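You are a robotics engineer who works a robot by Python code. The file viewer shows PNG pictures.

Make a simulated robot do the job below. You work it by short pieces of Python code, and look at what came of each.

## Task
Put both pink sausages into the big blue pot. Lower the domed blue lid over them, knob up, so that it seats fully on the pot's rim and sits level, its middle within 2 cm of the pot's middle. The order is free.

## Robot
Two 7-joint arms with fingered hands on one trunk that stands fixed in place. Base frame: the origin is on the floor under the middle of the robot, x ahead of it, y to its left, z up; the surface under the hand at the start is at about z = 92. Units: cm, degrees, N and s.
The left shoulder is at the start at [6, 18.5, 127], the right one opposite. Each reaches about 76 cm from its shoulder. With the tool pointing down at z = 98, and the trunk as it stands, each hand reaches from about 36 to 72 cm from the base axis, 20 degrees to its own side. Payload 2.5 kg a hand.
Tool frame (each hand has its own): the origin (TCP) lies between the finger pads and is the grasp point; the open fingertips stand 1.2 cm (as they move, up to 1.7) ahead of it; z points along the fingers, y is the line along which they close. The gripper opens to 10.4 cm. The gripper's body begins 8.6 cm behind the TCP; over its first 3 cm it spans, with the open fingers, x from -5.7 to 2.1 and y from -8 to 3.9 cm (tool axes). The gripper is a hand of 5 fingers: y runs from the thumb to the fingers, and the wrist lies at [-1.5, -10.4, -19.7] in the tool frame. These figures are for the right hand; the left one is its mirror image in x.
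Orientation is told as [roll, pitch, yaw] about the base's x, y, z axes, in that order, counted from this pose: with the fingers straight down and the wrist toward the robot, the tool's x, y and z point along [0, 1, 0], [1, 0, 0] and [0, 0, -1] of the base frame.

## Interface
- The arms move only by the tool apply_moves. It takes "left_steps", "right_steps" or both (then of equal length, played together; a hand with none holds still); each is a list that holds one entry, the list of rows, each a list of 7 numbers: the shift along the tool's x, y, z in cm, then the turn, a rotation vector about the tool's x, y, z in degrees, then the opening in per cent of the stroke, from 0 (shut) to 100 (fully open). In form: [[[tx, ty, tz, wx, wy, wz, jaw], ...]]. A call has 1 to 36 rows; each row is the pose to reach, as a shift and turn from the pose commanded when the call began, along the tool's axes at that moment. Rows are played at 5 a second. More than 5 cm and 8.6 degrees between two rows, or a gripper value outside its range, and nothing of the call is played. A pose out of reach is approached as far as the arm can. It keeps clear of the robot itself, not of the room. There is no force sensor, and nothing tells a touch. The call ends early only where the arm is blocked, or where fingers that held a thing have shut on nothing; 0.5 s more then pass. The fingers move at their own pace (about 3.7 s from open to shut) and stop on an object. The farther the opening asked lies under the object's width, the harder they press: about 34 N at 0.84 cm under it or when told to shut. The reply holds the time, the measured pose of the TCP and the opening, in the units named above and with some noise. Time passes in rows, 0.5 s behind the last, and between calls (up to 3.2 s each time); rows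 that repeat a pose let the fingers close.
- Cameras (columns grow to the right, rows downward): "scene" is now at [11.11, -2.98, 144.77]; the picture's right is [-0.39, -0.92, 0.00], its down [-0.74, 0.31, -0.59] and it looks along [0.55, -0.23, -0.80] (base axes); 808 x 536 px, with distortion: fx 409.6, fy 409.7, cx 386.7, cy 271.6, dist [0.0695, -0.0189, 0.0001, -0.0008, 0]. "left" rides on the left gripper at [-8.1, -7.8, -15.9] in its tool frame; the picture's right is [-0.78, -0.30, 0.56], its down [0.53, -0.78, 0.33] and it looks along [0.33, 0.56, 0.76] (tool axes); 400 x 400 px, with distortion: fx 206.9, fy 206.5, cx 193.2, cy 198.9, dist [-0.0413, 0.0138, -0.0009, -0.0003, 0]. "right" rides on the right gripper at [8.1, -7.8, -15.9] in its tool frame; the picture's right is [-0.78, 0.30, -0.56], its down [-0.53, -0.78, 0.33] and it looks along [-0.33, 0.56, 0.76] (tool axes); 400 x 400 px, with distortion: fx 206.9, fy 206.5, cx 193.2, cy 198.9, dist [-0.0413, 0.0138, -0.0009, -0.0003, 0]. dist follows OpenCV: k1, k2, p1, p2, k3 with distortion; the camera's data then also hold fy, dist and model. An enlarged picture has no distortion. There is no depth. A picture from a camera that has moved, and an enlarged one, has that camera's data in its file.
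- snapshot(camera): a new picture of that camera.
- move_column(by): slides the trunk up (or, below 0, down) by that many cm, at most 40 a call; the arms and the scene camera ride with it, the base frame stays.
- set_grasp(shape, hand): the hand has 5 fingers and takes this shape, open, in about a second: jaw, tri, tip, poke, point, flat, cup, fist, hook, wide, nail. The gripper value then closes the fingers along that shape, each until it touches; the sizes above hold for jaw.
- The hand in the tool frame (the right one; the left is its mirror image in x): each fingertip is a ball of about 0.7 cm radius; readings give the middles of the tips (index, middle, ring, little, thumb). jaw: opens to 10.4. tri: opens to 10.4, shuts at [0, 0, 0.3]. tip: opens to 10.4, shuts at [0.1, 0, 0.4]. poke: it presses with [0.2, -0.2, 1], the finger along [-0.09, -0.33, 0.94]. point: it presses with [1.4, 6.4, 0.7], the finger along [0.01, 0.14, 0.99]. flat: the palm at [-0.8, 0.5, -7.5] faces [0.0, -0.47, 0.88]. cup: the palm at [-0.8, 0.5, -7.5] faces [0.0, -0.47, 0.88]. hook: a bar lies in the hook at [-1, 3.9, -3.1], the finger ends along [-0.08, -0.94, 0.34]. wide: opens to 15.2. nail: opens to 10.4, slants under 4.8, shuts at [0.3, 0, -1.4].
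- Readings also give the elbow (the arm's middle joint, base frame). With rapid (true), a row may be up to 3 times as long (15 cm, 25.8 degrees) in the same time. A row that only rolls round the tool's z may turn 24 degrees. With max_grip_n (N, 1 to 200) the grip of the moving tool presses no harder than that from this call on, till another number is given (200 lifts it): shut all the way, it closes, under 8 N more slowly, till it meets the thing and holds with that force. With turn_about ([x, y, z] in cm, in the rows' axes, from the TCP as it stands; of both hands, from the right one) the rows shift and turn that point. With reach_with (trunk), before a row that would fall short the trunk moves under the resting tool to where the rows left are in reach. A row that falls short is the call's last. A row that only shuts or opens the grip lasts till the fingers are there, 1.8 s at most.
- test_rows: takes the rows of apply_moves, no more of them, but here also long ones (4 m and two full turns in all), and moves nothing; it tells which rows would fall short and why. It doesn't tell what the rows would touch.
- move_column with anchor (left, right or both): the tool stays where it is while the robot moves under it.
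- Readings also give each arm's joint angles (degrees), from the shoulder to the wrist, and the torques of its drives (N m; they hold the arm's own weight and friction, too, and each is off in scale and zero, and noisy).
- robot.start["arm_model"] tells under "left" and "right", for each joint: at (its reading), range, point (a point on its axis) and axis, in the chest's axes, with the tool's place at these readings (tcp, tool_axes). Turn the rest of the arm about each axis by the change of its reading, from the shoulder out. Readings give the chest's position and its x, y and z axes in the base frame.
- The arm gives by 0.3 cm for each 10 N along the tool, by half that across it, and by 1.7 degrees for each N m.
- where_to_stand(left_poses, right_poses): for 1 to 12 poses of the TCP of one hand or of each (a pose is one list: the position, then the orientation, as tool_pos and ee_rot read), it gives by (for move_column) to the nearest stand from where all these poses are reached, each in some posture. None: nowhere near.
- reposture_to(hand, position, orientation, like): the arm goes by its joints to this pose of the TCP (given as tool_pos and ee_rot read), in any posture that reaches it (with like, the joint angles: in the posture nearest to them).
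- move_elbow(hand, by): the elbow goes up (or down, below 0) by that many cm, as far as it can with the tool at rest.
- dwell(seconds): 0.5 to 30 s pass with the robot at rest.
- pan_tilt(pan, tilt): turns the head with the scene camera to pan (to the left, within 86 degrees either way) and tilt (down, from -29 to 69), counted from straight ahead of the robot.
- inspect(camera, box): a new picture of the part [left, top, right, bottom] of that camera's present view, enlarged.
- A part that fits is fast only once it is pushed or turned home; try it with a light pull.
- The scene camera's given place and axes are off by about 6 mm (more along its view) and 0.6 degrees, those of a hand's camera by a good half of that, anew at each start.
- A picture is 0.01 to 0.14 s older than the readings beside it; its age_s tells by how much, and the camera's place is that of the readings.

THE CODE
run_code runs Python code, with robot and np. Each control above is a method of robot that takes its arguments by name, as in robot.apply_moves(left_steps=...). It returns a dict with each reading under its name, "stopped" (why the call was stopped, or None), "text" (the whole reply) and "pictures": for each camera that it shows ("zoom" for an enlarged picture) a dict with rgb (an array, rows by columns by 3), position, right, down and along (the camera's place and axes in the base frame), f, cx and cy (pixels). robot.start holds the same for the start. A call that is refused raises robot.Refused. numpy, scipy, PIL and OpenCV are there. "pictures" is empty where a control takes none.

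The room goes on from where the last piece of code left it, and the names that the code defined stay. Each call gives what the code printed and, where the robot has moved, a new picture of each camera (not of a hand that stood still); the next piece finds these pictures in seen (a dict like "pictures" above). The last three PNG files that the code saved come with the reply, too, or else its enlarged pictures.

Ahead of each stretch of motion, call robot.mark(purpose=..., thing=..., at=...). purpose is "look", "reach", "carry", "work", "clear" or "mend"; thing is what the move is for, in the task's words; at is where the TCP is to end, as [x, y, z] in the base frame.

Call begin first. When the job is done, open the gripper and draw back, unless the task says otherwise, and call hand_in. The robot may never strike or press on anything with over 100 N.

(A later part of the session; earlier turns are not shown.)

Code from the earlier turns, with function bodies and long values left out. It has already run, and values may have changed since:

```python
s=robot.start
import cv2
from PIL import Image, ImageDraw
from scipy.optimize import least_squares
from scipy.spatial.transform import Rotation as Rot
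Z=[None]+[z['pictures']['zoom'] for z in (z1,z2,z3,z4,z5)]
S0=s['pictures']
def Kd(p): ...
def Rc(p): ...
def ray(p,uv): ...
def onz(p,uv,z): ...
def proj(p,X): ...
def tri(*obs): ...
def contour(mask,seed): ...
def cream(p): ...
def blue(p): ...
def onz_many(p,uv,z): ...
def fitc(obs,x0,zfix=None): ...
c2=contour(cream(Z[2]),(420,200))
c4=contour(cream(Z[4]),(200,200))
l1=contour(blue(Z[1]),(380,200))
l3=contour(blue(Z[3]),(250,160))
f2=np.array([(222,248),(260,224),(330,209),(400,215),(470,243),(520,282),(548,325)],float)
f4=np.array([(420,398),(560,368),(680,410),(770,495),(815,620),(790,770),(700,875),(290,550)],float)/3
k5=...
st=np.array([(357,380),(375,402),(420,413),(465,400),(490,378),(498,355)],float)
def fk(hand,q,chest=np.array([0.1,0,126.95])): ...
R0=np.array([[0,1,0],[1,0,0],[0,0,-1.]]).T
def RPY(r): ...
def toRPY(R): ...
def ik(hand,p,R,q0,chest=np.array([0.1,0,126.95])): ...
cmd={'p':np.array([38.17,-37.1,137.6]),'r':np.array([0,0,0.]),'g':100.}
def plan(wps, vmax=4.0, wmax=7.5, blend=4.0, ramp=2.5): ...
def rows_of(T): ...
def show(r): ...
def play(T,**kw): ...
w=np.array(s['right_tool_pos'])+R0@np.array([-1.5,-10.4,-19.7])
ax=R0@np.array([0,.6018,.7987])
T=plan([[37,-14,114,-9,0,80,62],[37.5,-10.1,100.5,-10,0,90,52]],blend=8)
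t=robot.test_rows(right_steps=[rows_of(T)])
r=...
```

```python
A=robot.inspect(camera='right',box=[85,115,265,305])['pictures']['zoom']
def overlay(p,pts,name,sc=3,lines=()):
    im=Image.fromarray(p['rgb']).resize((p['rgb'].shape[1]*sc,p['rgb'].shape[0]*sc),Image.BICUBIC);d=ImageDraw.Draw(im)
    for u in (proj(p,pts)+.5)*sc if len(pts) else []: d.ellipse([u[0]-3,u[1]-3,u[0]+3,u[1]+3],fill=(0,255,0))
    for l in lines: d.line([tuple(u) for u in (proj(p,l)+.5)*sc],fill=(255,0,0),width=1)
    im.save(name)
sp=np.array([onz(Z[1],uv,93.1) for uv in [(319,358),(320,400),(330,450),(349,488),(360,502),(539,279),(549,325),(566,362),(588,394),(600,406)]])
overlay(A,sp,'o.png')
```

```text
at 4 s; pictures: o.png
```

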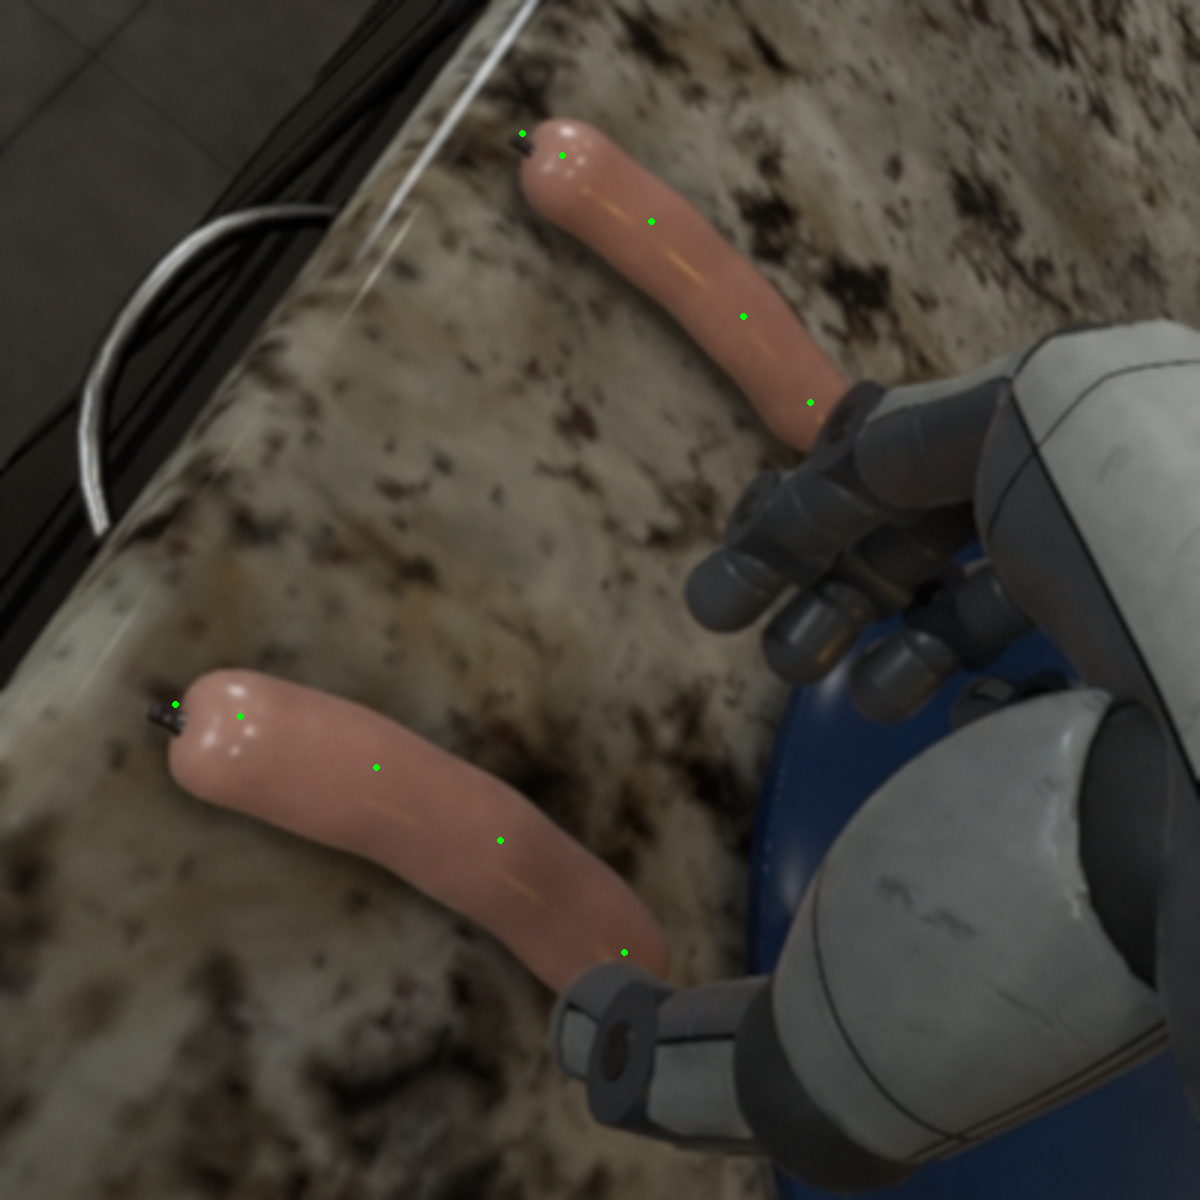

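```python
u3=lambda x,y:(x/3-.5,y/3-.5)
print(tri((Z[1],(600,406)),(A,u3(168,718))))
print(tri((Z[1],(360,502)),(A,u3(522,145))),tri((Z[3],(337,377)),(A,u3(522,145))))
print(tri((Z[1],(244,328)),(Z[3],(632/3,703/3))),tri((Z[1],(215,390)),(A,u3(858,285))),tri((Z[3],(645/3,822/3)),(A,u3(858,285))))
for uv in [(235,735),(370,783),(490,850),(605,945),(565,168),(650,230),(740,320)]: print(onz(A,u3(*uv),93.1).round(2))
# counter height by plane sweep
def ortho(p,z,xs,ys):
    X,Y=np.meshgrid(xs,ys,indexing='ij');uv=proj(p,np.c_[X.ravel(),Y.ravel(),np.full(X.size,z)]).reshape(*X.shape,2).astype(np.float32)
    return cv2.remap(cv2.cvtColor(p['rgb'],cv2.COLOR_RGB2GRAY).astype(np.float32),uv[...,0],uv[...,1],cv2.INTER_LINEAR)
for nm,pa,pb in (('scene/right',Z[1],A),('left/right',Z[3],A),('left/scene',Z[3],Z[1])):
  for z in (91.5,92,92.5):
    a=ortho(pa,z,np.arange(34,42,.1),np.arange(-1,2.5,.1));b=ortho(pb,z,np.arange(32.5,43.5,.1),np.arange(-2.5,4,.1))
    m=cv2.matchTemplate(b,a,cv2.TM_CCOEFF_NORMED);i=np.unravel_index(m.argmax(),m.shape);print(nm,z,(np.array(i)*.1-1.5).round(1),m.max().round(2))
tips=np.array(r['right_tool_pos'])+np.array(r['right_fingertips'])@RPY(r['right_ee_rot']).T
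print(tips.round(2)); print((proj(A,tips)+.5)*3)
```

```text
(array([ 32.45, -11.07,  92.59]), [0.03, 0.03])
(array([32.34,  4.69, 92.73]), [0.04, 0.04]) (array([32.25,  5.17, 92.48]), [0.25, 0.25])
(array([48.02, 10.01, 91.49]), [0.33, 0.33]) (array([44.09, 12.21, 91.35]), [0.05, 0.05]) (array([43.84, 12.15, 91.58]), [0.24, 0.24])
[ 33.41 -10.9   93.1 ]
[ 36.05 -10.38  93.1 ]
[ 38.93 -10.26  93.1 ]
[ 42.29 -10.68  93.1 ]
[33.44  4.8  93.1 ]
[36.13  5.36 93.1 ]
[39.57  5.35 93.1 ]
scene/right 91.5 [0.1 0. ] 0.97
scene/right 92 [ 0.1 -0.4] 0.95
scene/right 92.5 [ 0.1 -0.7] 0.91
left/right 91.5 [ 0.3 -0.5] 0.9
left/right 92 [ 0.  -0.9] 0.89
left/right 92.5 [-0.3 -1.2] 0.88
left/scene 91.5 [ 0.2 -0.5] 0.9
left/scene 92 [-0.1 -0.5] 0.9
left/scene 92.5 [-0.4 -0.5] 0.89
[[ 36.85  -6.54  99.79]
 [ 38.58  -6.62 100.07]
 [ 40.02  -6.57 100.79]
 [ 41.39  -6.69 102.03]
 [ 37.43 -13.53 100.03]]
[[707.7938177  564.03332801]
 [785.610777   621.88367873]
 [869.69504268 657.51053013]
 [972.52170957 693.92598876]
 [596.79682335 986.78141973]]
at 4 s; pictures: none, as the robot has not moved
```

```python
T=plan([[37.8,-10.15,93.5,-10,0,90,46]],vmax=2.5,ramp=2)
T=np.vstack([T,[37.8,-10.15,93.5,-10,0,90,0]])
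r=play(T,max_grip_n=10)
```

```text
stopped None
clock 7.2
right_tool_pos [37.68, -10.06, 93.54]
right_ee_rot [-9.9, -0.1, 89.8]
right_grip_width 2.03
right_fingertips [[0.55, 1.67, 0.34], [-1.16, 1.6, 0.42], [-2.68, 1.23, 0.02], [-4.34, 1.38, -1.17], [0.0, -1.59, 0.16]]
right_joint angles [61.9, 58.1, -86.3, 112.1, 87.4, -42.5, -47.3]
right_joint torques [7.65, 1.29, 4.9, 1.97, 0.33, 0.68, 0.06]
right_elbow [20.17, -40.62, 119.58]
chest position [0.05, 0.09, 127.06]
left_tool_pos [54.9, 6.95, 131.21]
at 7 s; pictures: scene, right
```

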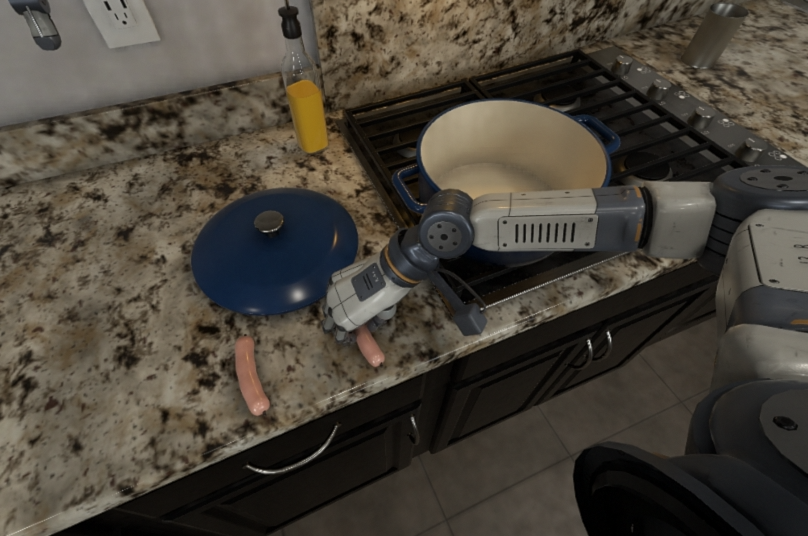

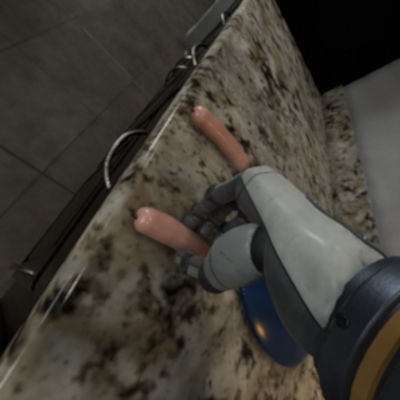

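```python
T=plan([[37.8,-10.8,114,-10,0,90,0],[50.4,-34.5,114,-10,0,60,0],[50.4,-34.5,107,-10,0,60,0]],blend=[8,4],vmax=3.5)
t=robot.test_rows(right_steps=[rows_of(T)]); print(len(T),t['text'])
if 'every row is in reach' in t['text']:
    robot.mark(purpose='carry',thing='pink sausage',at=[50.4,-34.5,98.7])
    r=play(T)
```

```text
17 every row is in reach
right fingertips at the last pose, as now bent (base frame): [[50.7, -32.7, 106.5], [52.1, -33.6, 106.9], [53.2, -34.7, 107.5], [54.5, -35.2, 109.0], [49.5, -35.8, 106.8]]
stopped None
clock 11.1
right_tool_pos [50.38, -34.44, 107.06]
right_ee_rot [-9.9, 0.0, 60.0]
right_grip_width 1.53
right_fingertips [[0.62, 1.61, 0.44], [-1.07, 1.55, 0.42], [-2.65, 1.06, -0.06], [-4.32, 1.23, -1.16], [0.01, -1.59, 0.33]]
right_joint angles [76.3, 68.8, -71.2, 75.3, 110.2, -66.5, -62.3]
right_joint torques [8.75, 1.8, 5.56, 0.51, 0.61, 0.65, 0.01]
right_elbow [17.31, -42.99, 124.55]
chest position [0.05, 0.09, 127.03]
left_tool_pos [54.89, 6.94, 131.22]
at 11 s; pictures: scene, right
```

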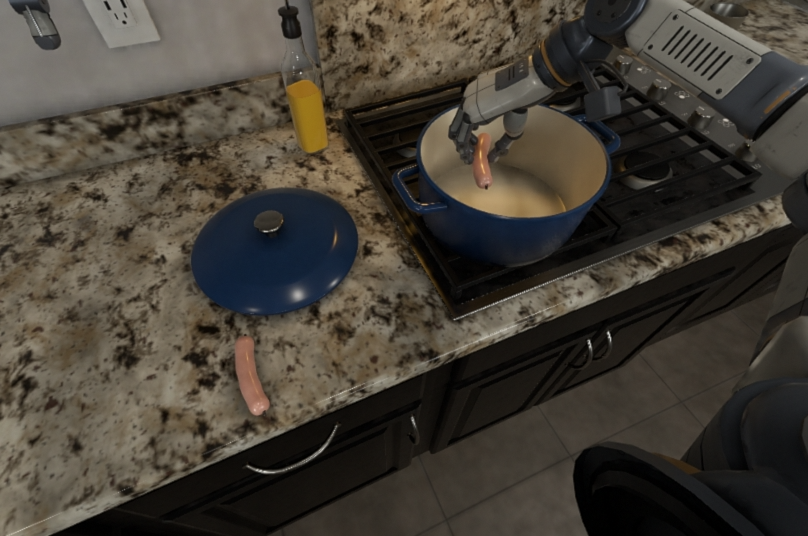

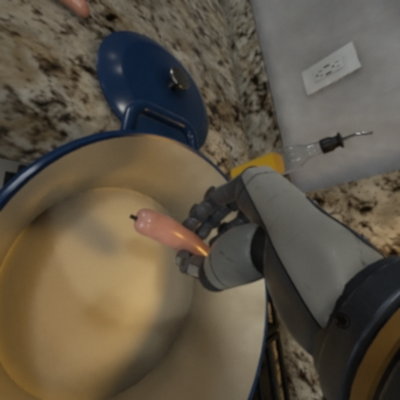

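```python
B=seen['right']; Bs=seen['scene']
def circ(x,y,z,R): a=np.linspace(0,2*np.pi,120); return np.c_[x+R*np.cos(a),y+R*np.sin(a),np.full(120,z)]
overlay(B,[],'o1.png',lines=[circ(48.4,-37.9,108.1,12.7),circ(48.4,-37.9,97.2,10.95)])
Kn=robot.inspect(camera='right',box=[145,45,212,112])['pictures']['zoom']
overlay(Kn,[[58.9,-3.15,98.2],[58.9,-3.15,95.6]],'o2.png',sc=2)
C=robot.inspect(camera='scene',box=[420,100,560,220])['pictures']['zoom']
overlay(C,[r['right_tool_pos']],'o3.png',sc=1)
```

```text
at 11 s; pictures: o1.png, o2.png, o3.png
```

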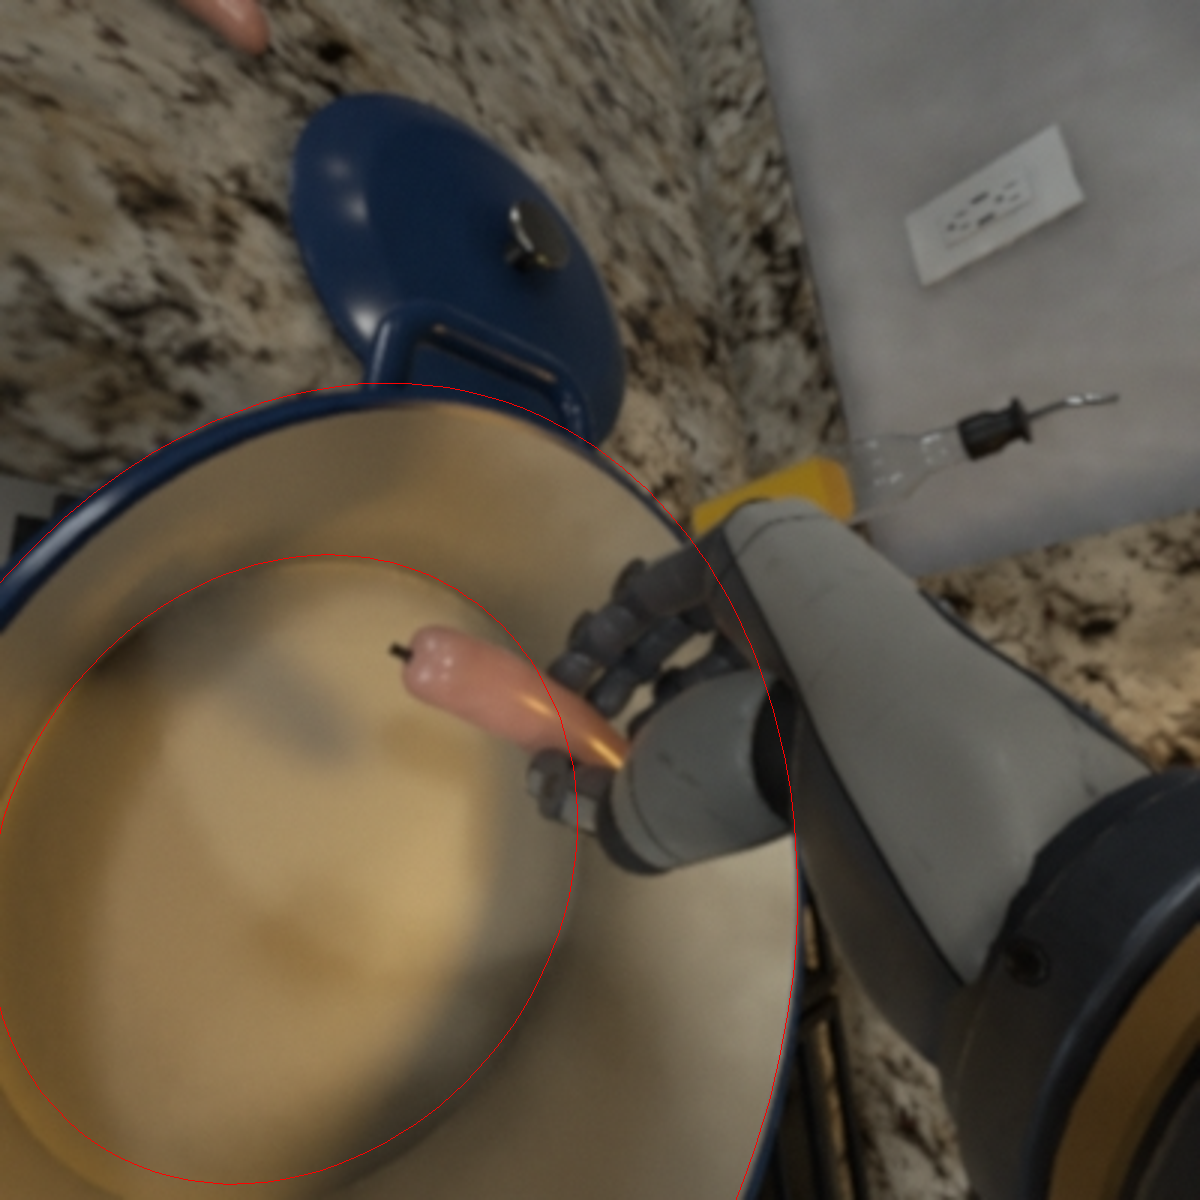

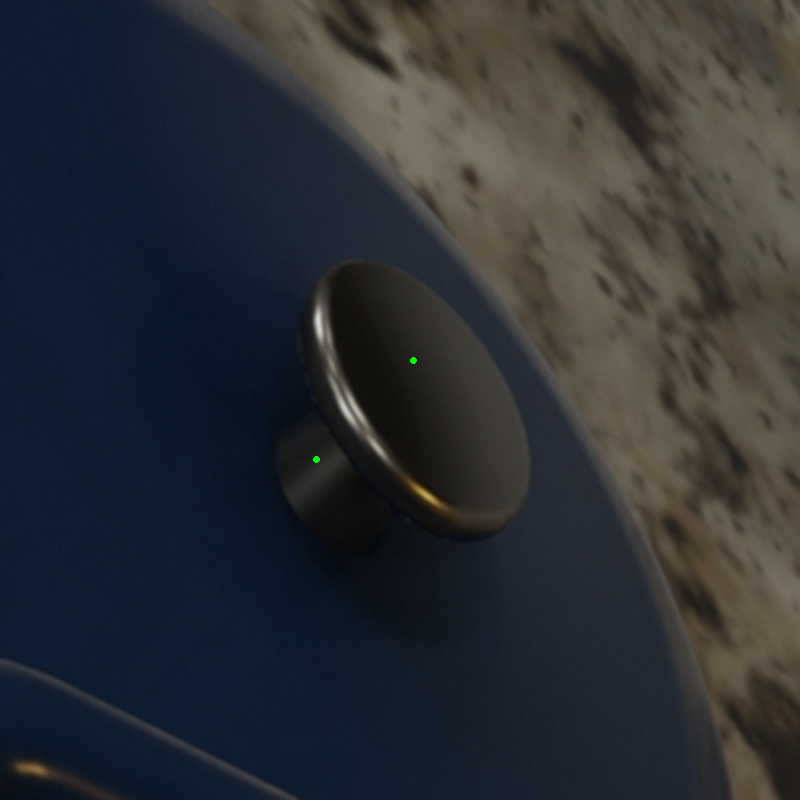

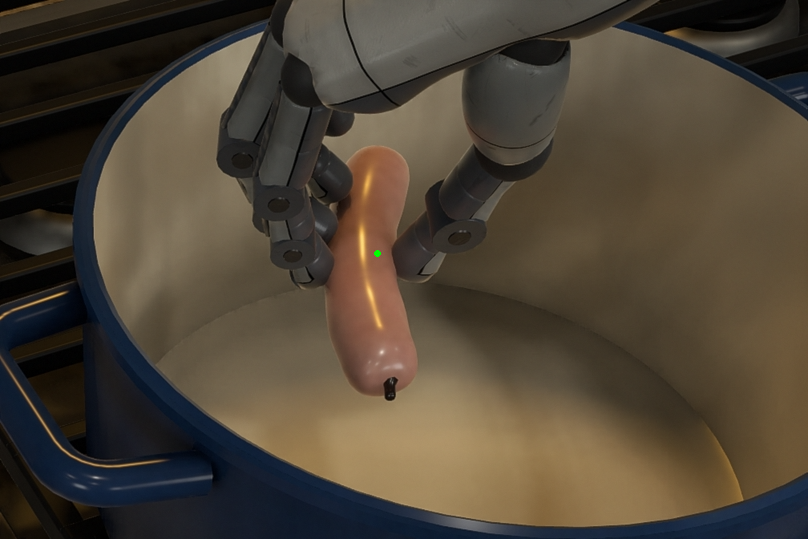

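```python
def tipsof(r): return np.array(r['right_tool_pos'])+np.array(r['right_fingertips'])@RPY(r['right_ee_rot']).T
tipsA=tips; tipsB=tipsof(r)
def corr(p,e):
    q=dict(p);R=Rc(p);R2=R@Rot.from_rotvec(np.radians(e[3:6])).as_matrix()
    q['position']=p['position']+R@e[:3];q['right'],q['down'],q['along']=R2.T;return q
U3=lambda L:np.array(L,float)/3-.5
rimB=U3([(0,634),(100,542),(200,470),(300,423),(430,403),(540,428),(640,495),(796,900),(785,1030),(745,1190)])
floorB=U3([(110,655),(215,583),(330,560),(450,588),(520,645),(578,880),(520,1035),(400,1152),(0,1105),(90,1195)])
floorC=np.array([(160,362),(210,322),(290,290),(440,283),(540,307),(640,360),(710,430),(742,495)],float)
stemK=np.array([(290,425),(275,455),(285,495),(315,536),(355,556),(385,537)],float)/2-.5
knobK=np.array([(355,259),(318,283),(301,340),(325,425),(390,505),(470,541),(515,518),(530,460),(500,375),(430,290)],float)/2-.5
known=[('r',A,u3(725,595),tipsA[0]),('r',A,u3(801,646),tipsA[1]),('r',A,u3(887,684),tipsA[2]),('r',A,u3(598,1020),tipsA[4]),('s',C,(311,267),tipsB[0]),('s',C,(415,260),tipsB[4])]
ptsobs=[[('s',Z[1],(600,406)),('r',A,u3(168,718))],
 [('s',Z[1],(360,502)),('r',A,u3(522,145)),('l',Z[3],(337,377))],
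 [('s',Z[1],(319,342)),('l',Z[3],(264.5,255))],
 [('s',Z[1],(215,390)),('r',A,u3(858,285)),('l',Z[3],u3(645,822))],
 [('s',C,(390,390)),('r',B,u3(400,652))],
 [('s',S0['scene'],(289,11)),('l',S0['left'],u3(878,181)),('r',S0['right'],u3(417,200)),('r',B,u3(1022,420))]]
circs={'rim':([('s',Z[2],c2[::60]),('r',Z[4],c4[::40]),('r',B,rimB)],[48.4,-37.9,108,12.7]),
 'floor':([('s',Z[2],f2),('s',C,floorC),('r',Z[4],f4),('r',B,floorB)],[48.4,-37.9,97,11]),
 'lid':([('s',Z[1],l1[::60]),('l',Z[3],l3[::40])],[58.8,-3.1,92.5,13.4]),
 'knob':([('s',Z[5],k5),('r',Kn,knobK),('l',Z[3],U3([(690,330),(748,279),(812,335),(755,388),(706,295),(795,372)]))],[58.9,-3.1,97.8,2.4]),
 'stem':([('s',Z[5],st),('r',Kn,stemK)],[58.9,-3.1,95.6,1.15])}
def bundle():
    x0=np.r_[np.zeros(18),np.concatenate([tri(*[(p,uv) for _,p,uv in o])[0] for o in ptsobs]),np.concatenate([v[1] for v in circs.values()])]
    def f(x):
        E={'s':x[:6],'r':x[6:12],'l':x[12:18]};res=[x[:6]/np.array([.4,.4,.6,.4,.4,.4]),x[6:18]/.25]
        def pr(c,p,uv,X):
            o,v=ray(corr(p,E[c]),uv);d=X-o;return (d-v*(d@v))/.1
        for c,p,uv,X in known: res.append(pr(c,p,uv,X))
        i=18
        for o in ptsobs:
            for c,p,uv in o: res.append(pr(c,p,uv,x[i:i+3]))
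            i+=3
        for o,_ in circs.values():
            for c,p,uv in o: res.append((np.linalg.norm(onz_many(corr(p,E[c]),uv,x[i+2])[:,:2]-x[i:i+2],axis=1)-x[i+3])/.2)
            i+=4
        return np.concatenate(res)
    q=least_squares(f,x0,loss='soft_l1');x=q.x
    print('rms',np.sqrt((q.fun**2).mean()).round(2));print(x[:18].reshape(3,6).round(2));n=18+3*len(ptsobs);print(x[18:n].reshape(-1,3).round(2))
    G=dict(zip(circs,x[n:].reshape(-1,4)))
    for k,v in G.items(): print(k,v.round(2))
    return {'s':x[:6],'r':x[6:12],'l':x[12:18]},G
E,G=bundle()
```

```text
rms 0.58
[[ 0.11  0.07 -0.88 -0.27 -0.03  0.42]
 [-0.23 -0.5  -0.02 -0.03  0.08 -0.17]
 [ 0.07  0.02  0.08 -0.08 -0.03 -0.04]]
[[ 31.98 -10.81  92.61]
 [ 32.01   5.21  92.49]
 [ 43.85   5.25  92.66]
 [ 43.68  12.45  91.46]
 [ 44.94 -32.32 106.13]
 [ 83.02 -16.71 116.37]]
rim [ 48.47 -37.95 107.84  12.8 ]
floor [ 48.46 -38.    96.68  11.46]
lid [58.89 -2.98 92.2  13.59]
knob [58.99 -3.03 97.82  2.42]
stem [58.98 -3.09 95.46  1.2 ]
at 11 s; pictures: none, as the robot has not moved
```

```python
T=plan([[50.4,-34.5,98.9,-10,0,60,0]],vmax=2.5,ramp=2)
T=np.vstack([T,[50.4,-34.5,98.9,-10,0,60,44]])
r=play(T)
```

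```text
stopped None
clock 13.3
right_tool_pos [50.18, -34.46, 98.89]
right_ee_rot [-9.9, 0.0, 60.0]
right_grip_width 4.45
right_fingertips [[0.48, 3.03, 0.39], [-1.09, 3.0, 0.4], [-2.8, 2.94, 0.0], [-4.19, 3.14, -1.26], [0.03, -3.05, 0.34]]
right_joint angles [68.1, 67.1, -76.5, 72.2, 114.7, -55.0, -70.7]
right_joint torques [8.78, 2.74, 5.15, 0.72, 0.54, 0.43, 0.06]
right_elbow [17.47, -42.44, 123.05]
chest position [0.02, 0.02, 127.01]
left_tool_pos [54.89, 6.95, 131.21]
at 13 s; pictures: scene, right
```

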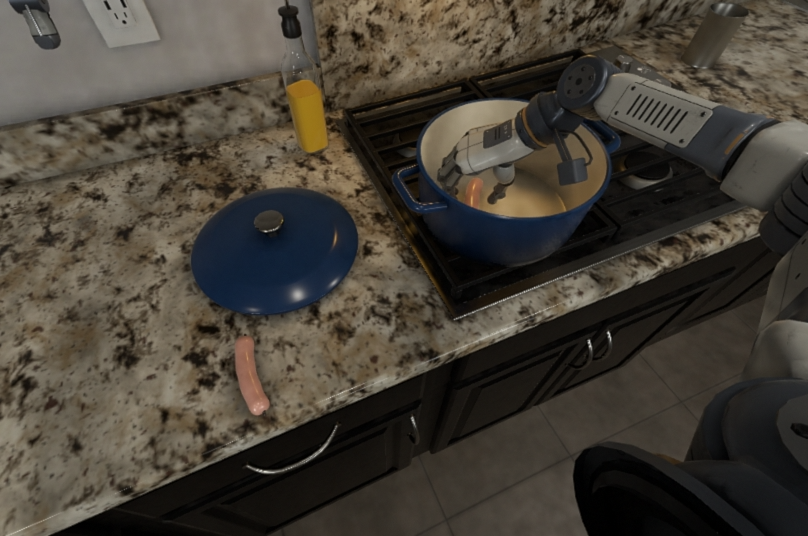

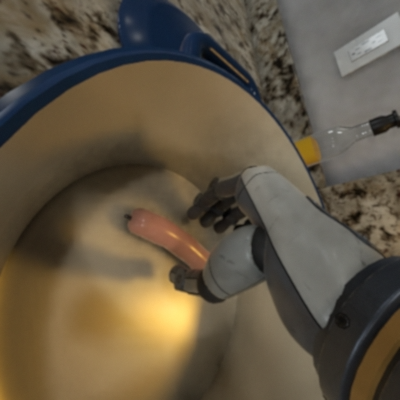

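```python
print([onz(corr(Z[1],E['s']),uv,92.65).round(2) for uv in [(320,400),(324,425),(330,450),(549,325),(566,362)]])
robot.mark(purpose='clear',thing='pink sausage',at=[49.8,-34.0,112.5])
r=play(plan([[49.8,-34.0,112.5,-10,0,62,46]],vmax=4,ramp=1.5))
if not r['stopped']:
    T=plan([[42,-14,113.5,-10,0,80,50],[37.8,5.9,104,-10,0,90,50],[37.8,5.9,93.35,-10,0,90,48]],blend=[9,6],vmax=4,ramp=3)
    t=robot.test_rows(right_steps=[rows_of(T)]); print(len(T),t['text'])
    if 'every row is in reach' in t['text']:
        robot.mark(purpose='reach',thing='second pink sausage',at=[37.8,5.9,93.35])
        r=play(T)
```

```text
[array([39.57,  6.01, 92.65]), array([37.74,  6.13, 92.65]), array([35.93,  6.12, 92.65]), array([38.87, -9.84, 92.65]), array([35.76, -9.9 , 92.65])]
stopped None
clock 14.8
right_tool_pos [49.66, -33.84, 112.53]
right_ee_rot [-9.9, 0.0, 61.9]
right_grip_width 4.71
right_fingertips [[0.63, 3.11, 0.44], [-1.07, 3.13, 0.36], [-2.7, 3.15, 0.0], [-4.42, 3.36, -1.2], [0.04, -3.21, 0.22]]
right_joint angles [83.2, 68.5, -69.1, 75.8, 109.7, -75.2, -59.3]
right_joint torques [9.02, 1.06, 5.57, 0.37, 0.58, 0.48, 0.01]
right_elbow [17.29, -43.08, 126.34]
chest position [0.01, 0.02, 127.01]
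left_tool_pos [54.88, 6.95, 131.22]
16 every row is in reach
right fingertips at the last pose, as now bent (base frame): [[37.2, 9.1, 92.9], [38.9, 9.1, 93.2], [40.4, 9.1, 93.8], [41.7, 9.4, 95.3], [37.8, 2.8, 93.1]]
stopped None
clock 18.3
right_tool_pos [37.63, 5.99, 93.3]
right_ee_rot [-10.0, -0.1, 89.9]
right_grip_width 5.0
right_fingertips [[0.66, 3.17, 0.38], [-1.01, 3.36, 0.43], [-2.75, 3.26, 0.01], [-4.42, 3.36, -1.2], [0.03, -3.35, 0.42]]
right_joint angles [67.0, 27.7, -92.7, 104.2, 65.3, -44.2, -14.0]
right_joint torques [9.75, 0.04, 5.4, 2.43, 0.14, 0.71, 0.0]
right_elbow [28.59, -29.29, 116.91]
chest position [0.02, 0.02, 126.99]
left_tool_pos [54.89, 6.95, 131.22]
at 18 s; pictures: scene, right
```

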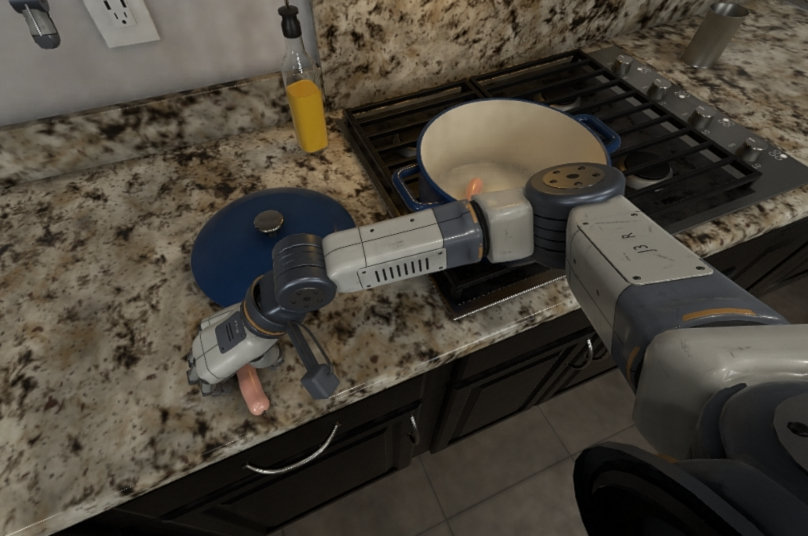

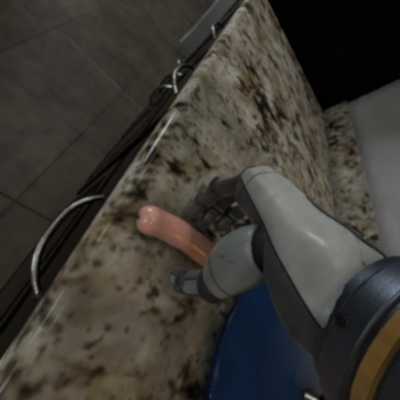

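```python
r=play([[37.8,5.9,93.35,-10,0,90,0]],max_grip_n=10)
if not r['stopped'] and 1.3<r['right_grip_width']<2.6:
    T=plan([[37.8,5.9,104,-10,0,90,0],[42,-14,114,-10,0,80,0],[47.5,-39.6,114,-10,0,60,0],[47.5,-39.6,98.7,-10,0,60,0]],blend=[6,8,6],vmax=3.5,ramp=3.5)
    t=robot.test_rows(right_steps=[rows_of(T)]); print(len(T),t['text'])
    if 'every row is in reach' in t['text']:
        robot.mark(purpose='carry',thing='second pink sausage',at=[47.5,-39.6,98.7])
        r=play(T)
```

```text
stopped None
clock 20.4
right_tool_pos [37.79, 6.0, 93.51]
right_ee_rot [-10.0, -0.1, 89.9]
right_grip_width 1.7
right_fingertips [[0.65, 1.65, 0.5], [-1.15, 1.62, 0.38], [-2.76, 1.14, 0.04], [-4.32, 1.27, -1.26], [0.11, -1.63, 0.27]]
right_joint angles [67.0, 27.7, -92.6, 104.3, 65.4, -44.3, -14.0]
right_joint torques [8.98, -0.28, 4.71, 1.93, 0.06, 0.5, 0.04]
right_elbow [28.59, -29.29, 116.91]
chest position [0.01, 0.03, 126.99]
left_tool_pos [54.88, 6.95, 131.22]
24 every row is in reach
right fingertips at the last pose, as now bent (base frame): [[47.8, -37.9, 98.1], [49.2, -38.7, 98.5], [50.3, -39.9, 99.2], [51.5, -40.4, 100.7], [46.5, -41.0, 98.4]]
stopped None
clock 25.6
right_tool_pos [47.47, -39.44, 98.62]
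right_ee_rot [-9.9, 0.0, 60.0]
right_grip_width 1.71
right_fingertips [[0.68, 1.59, 0.36], [-0.99, 1.6, 0.2], [-2.71, 1.15, -0.1], [-4.33, 1.21, -1.21], [-0.04, -1.77, 0.28]]
right_joint angles [65.0, 72.6, -74.4, 69.1, 120.5, -58.6, -80.3]
right_joint torques [8.02, 3.73, 5.22, 0.68, 0.63, 0.39, 0.07]
right_elbow [15.38, -43.49, 123.1]
chest position [0.02, 0.01, 126.96]
left_tool_pos [54.9, 6.94, 131.21]
at 26 s; pictures: scene, right
```

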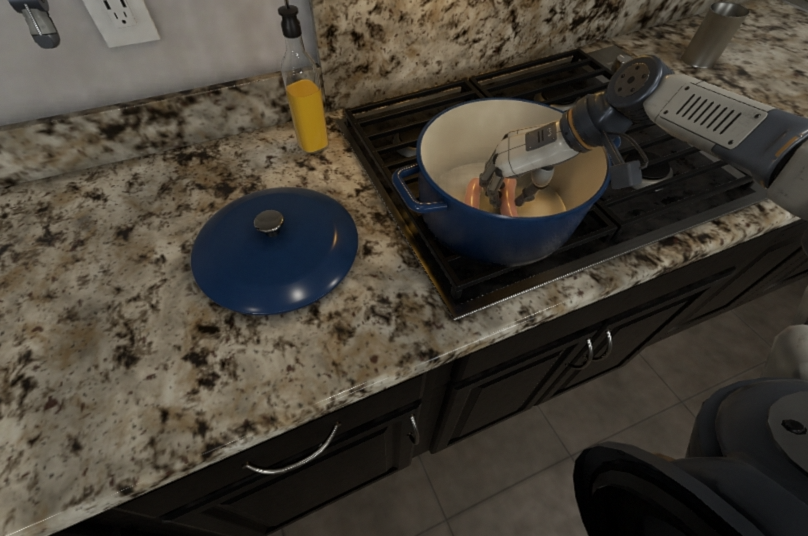

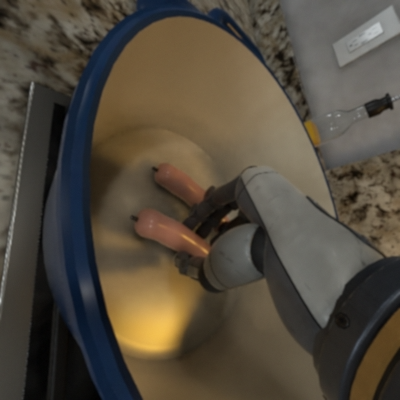

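```python
C2=robot.inspect(camera='scene',box=[460,135,580,220])['pictures']['zoom']
D2=robot.inspect(camera='right',box=[160,175,280,295])['pictures']['zoom']
Rt=RPY(r['right_ee_rot']);Pt=np.array(r['right_tool_pos'])
def tl(L): return Pt+np.array(L,float)@Rt.T
lines=[tl(circ(-.2,0,-.5,2.42)),tl(circ(-.2,0,-1.3,2.42)),tl(circ(-.2,0,1.4,1.2))]
overlay(corr(C2,E['s']),tipsof(r),'o1.png',sc=2,lines=lines)
overlay(corr(D2,E['r']),tipsof(r),'o2.png',sc=3,lines=lines)
RB=RPY([-9.9,0,60]);PB=np.array([50.38,-34.44,107.06])
for nm,uv,x in [('idx tip',(311,267),.6),('idx dip',(291,254),1.4),('idx pip',(277,204),1.7),('th tip',(415,260),0),('th ip',(460,237),.9),('th base',(515,150),0.3)]:
    o,v=ray(corr(C,E['s']),uv);o=RB.T@(o-PB);v=RB.T@v;print(nm,(o+v*(x-o[0])/v[0]).round(2))
```

```text
idx tip [0.6  1.64 0.52]
idx dip [ 1.4   2.46 -0.89]
idx pip [ 1.7   3.22 -3.34]
th tip [ 0.   -1.68  0.5 ]
th ip [ 0.9  -2.64 -1.65]
th base [ 0.3  -3.56 -4.78]
at 26 s; pictures: o1.png, o2.png
```

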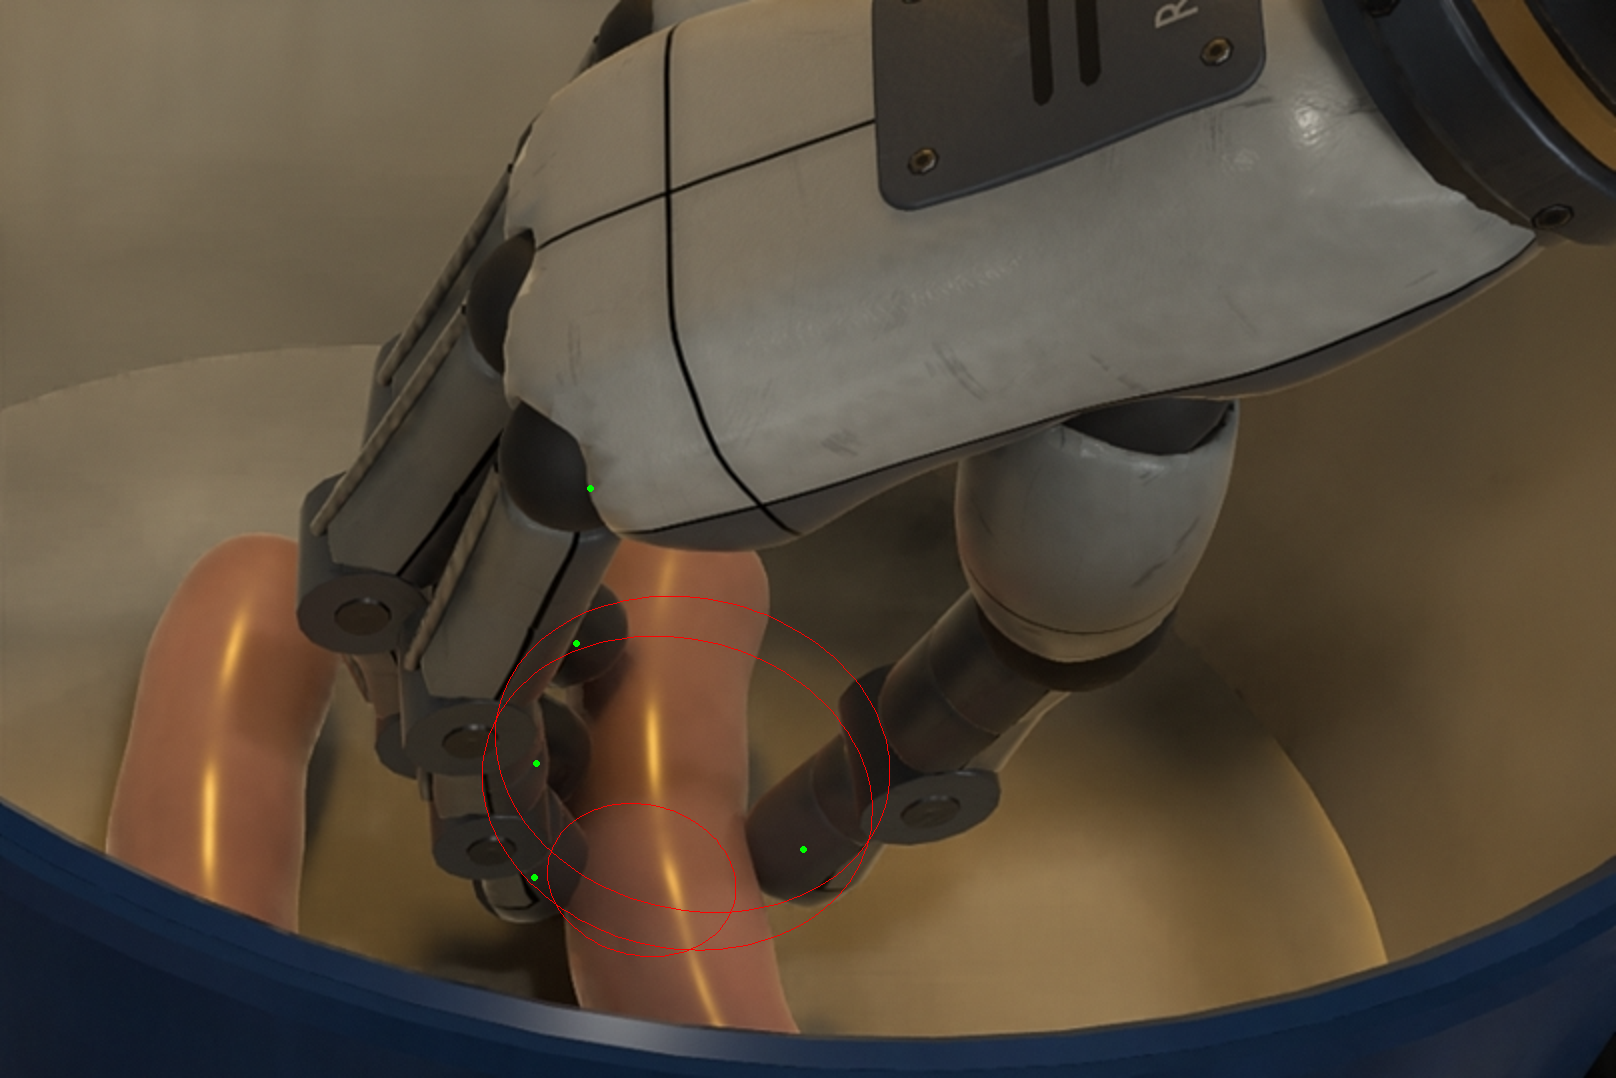

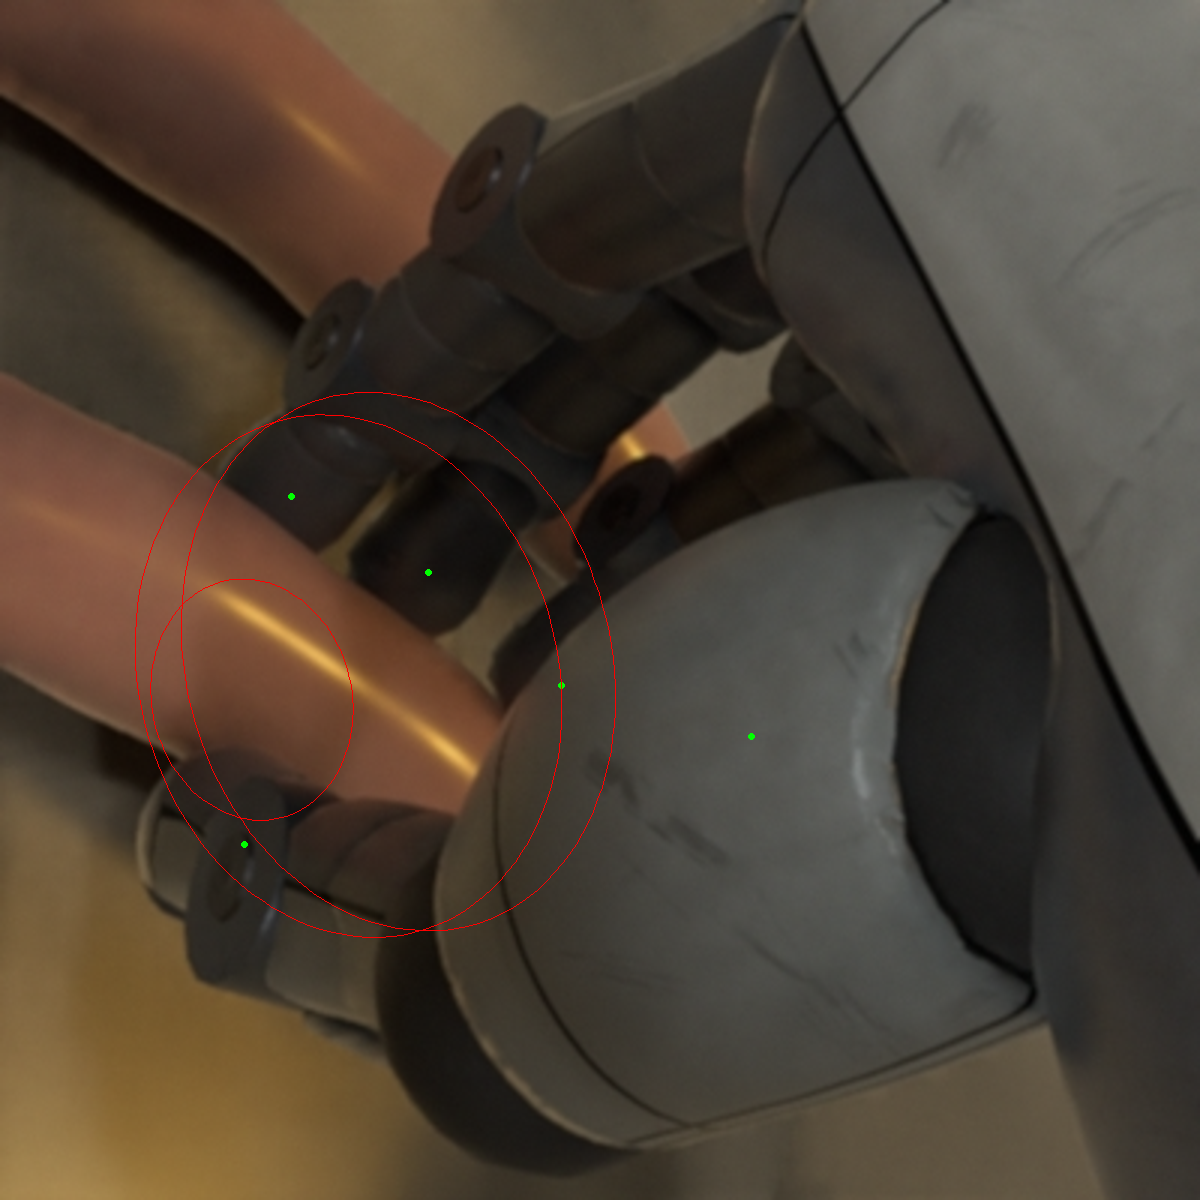

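```python
robot.mark(purpose='clear',thing='second pink sausage',at=[48,-38.8,112.5])
g0=cmd['g'];cmd['g']=40.
T=plan([[48,-38.8,112.5,-9,0,60,42]],vmax=4,ramp=2);cmd['g']=g0
r=play(np.vstack([[47.5,-39.6,98.7,-10,0,60,40],T]))
if not r['stopped']:
    Pz=robot.snapshot(camera='right')['pictures']['right'];Image.fromarray(Pz['rgb']).save('inpot.png')
    T=plan([[58.8,-2.85,113,0,0,45,74],[58.8,-2.85,97.0,0,0,45,74]],blend=[11],vmax=4,ramp=3)
    t=robot.test_rows(right_steps=[rows_of(T)]); print(len(T),t['text'])
    if 'every row is in reach' in t['text']:
        robot.mark(purpose='reach',thing='domed blue lid',at=[58.8,-2.85,97.0])
        r=play(T)
```

```text
stopped None
clock 28.2
right_tool_pos [47.89, -38.89, 112.62]
right_ee_rot [-9.1, 0.1, 60.0]
right_grip_width 4.17
right_fingertips [[0.57, 2.89, 0.37], [-1.13, 2.76, 0.37], [-2.89, 2.83, -0.04], [-4.27, 3.03, -1.13], [-0.02, -2.93, 0.3]]
right_joint angles [84.8, 72.4, -70.8, 70.4, 112.8, -78.4, -65.6]
right_joint torques [8.1, 1.13, 5.03, 0.35, 0.61, 0.39, 0.03]
right_elbow [15.94, -43.56, 126.81]
chest position [0.02, 0.02, 127.05]
left_tool_pos [54.89, 6.96, 131.21]
15 every row is in reach
right fingertips at the last pose, as now bent (base frame): [[60.3, -0.4, 96.6], [61.5, -1.6, 96.6], [62.7, -2.7, 97.0], [63.9, -3.6, 98.2], [56.7, -4.8, 96.7]]
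stopped None
clock 31.6
right_tool_pos [58.64, -2.95, 96.92]
right_ee_rot [-0.1, 0.2, 45.1]
right_grip_width 7.86
right_fingertips [[0.59, 4.49, 0.43], [-1.05, 4.49, 0.39], [-2.79, 4.56, 0.01], [-4.26, 4.67, -1.44], [-0.02, -4.66, 0.25]]
right_joint angles [74.9, 20.3, -84.8, 59.3, 82.7, -46.2, -8.1]
right_joint torques [12.6, -0.28, 5.0, 1.15, 0.09, 0.79, 0.04]
right_elbow [30.96, -26.05, 120.29]
chest position [0.03, 0.02, 127.05]
left_tool_pos [54.9, 6.95, 131.21]
at 32 s; pictures: scene, right, inpot.png
```

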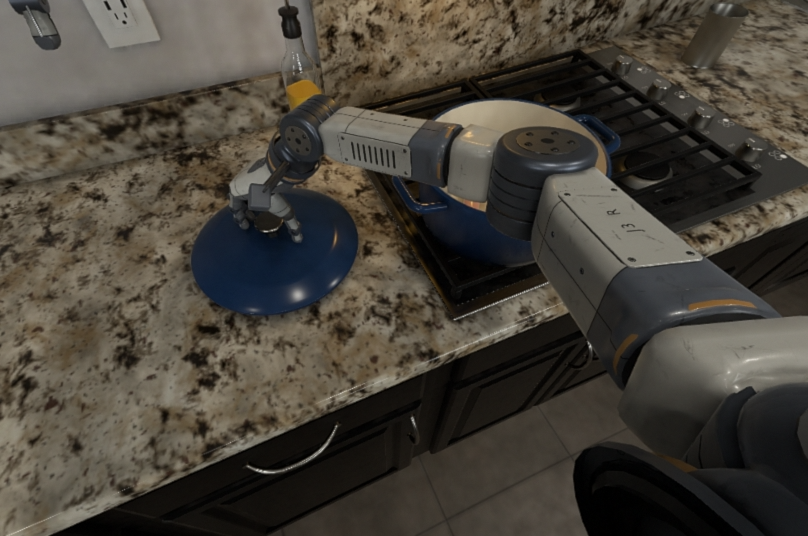

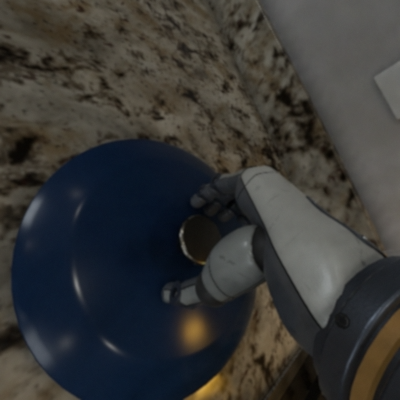

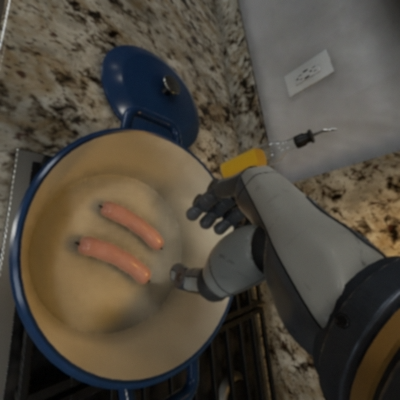

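```python
L0r=seen['right'];L0s=seen['scene'];r_pre=r
D3=robot.inspect(camera='right',box=[145,180,275,310])['pictures']['zoom']
C3=robot.inspect(camera='scene',box=[215,180,320,255])['pictures']['zoom']
lines=[circ(*G[k]) for k in ('knob','stem','lid')]
overlay(corr(D3,E['r']),tipsof(r),'o1.png',sc=2,lines=lines)
overlay(corr(C3,E['s']),tipsof(r),'o2.png',sc=1,lines=lines)
overlay(corr(L0r,E['r']),tipsof(r),'o3.png',sc=2,lines=lines)
print(RPY(r['right_ee_rot']).T@(G['knob'][:3]-r['right_tool_pos']))
```

```text
[-0.31022122  0.18557135 -0.89874755]
at 32 s; pictures: o1.png, o2.png, o3.png
```

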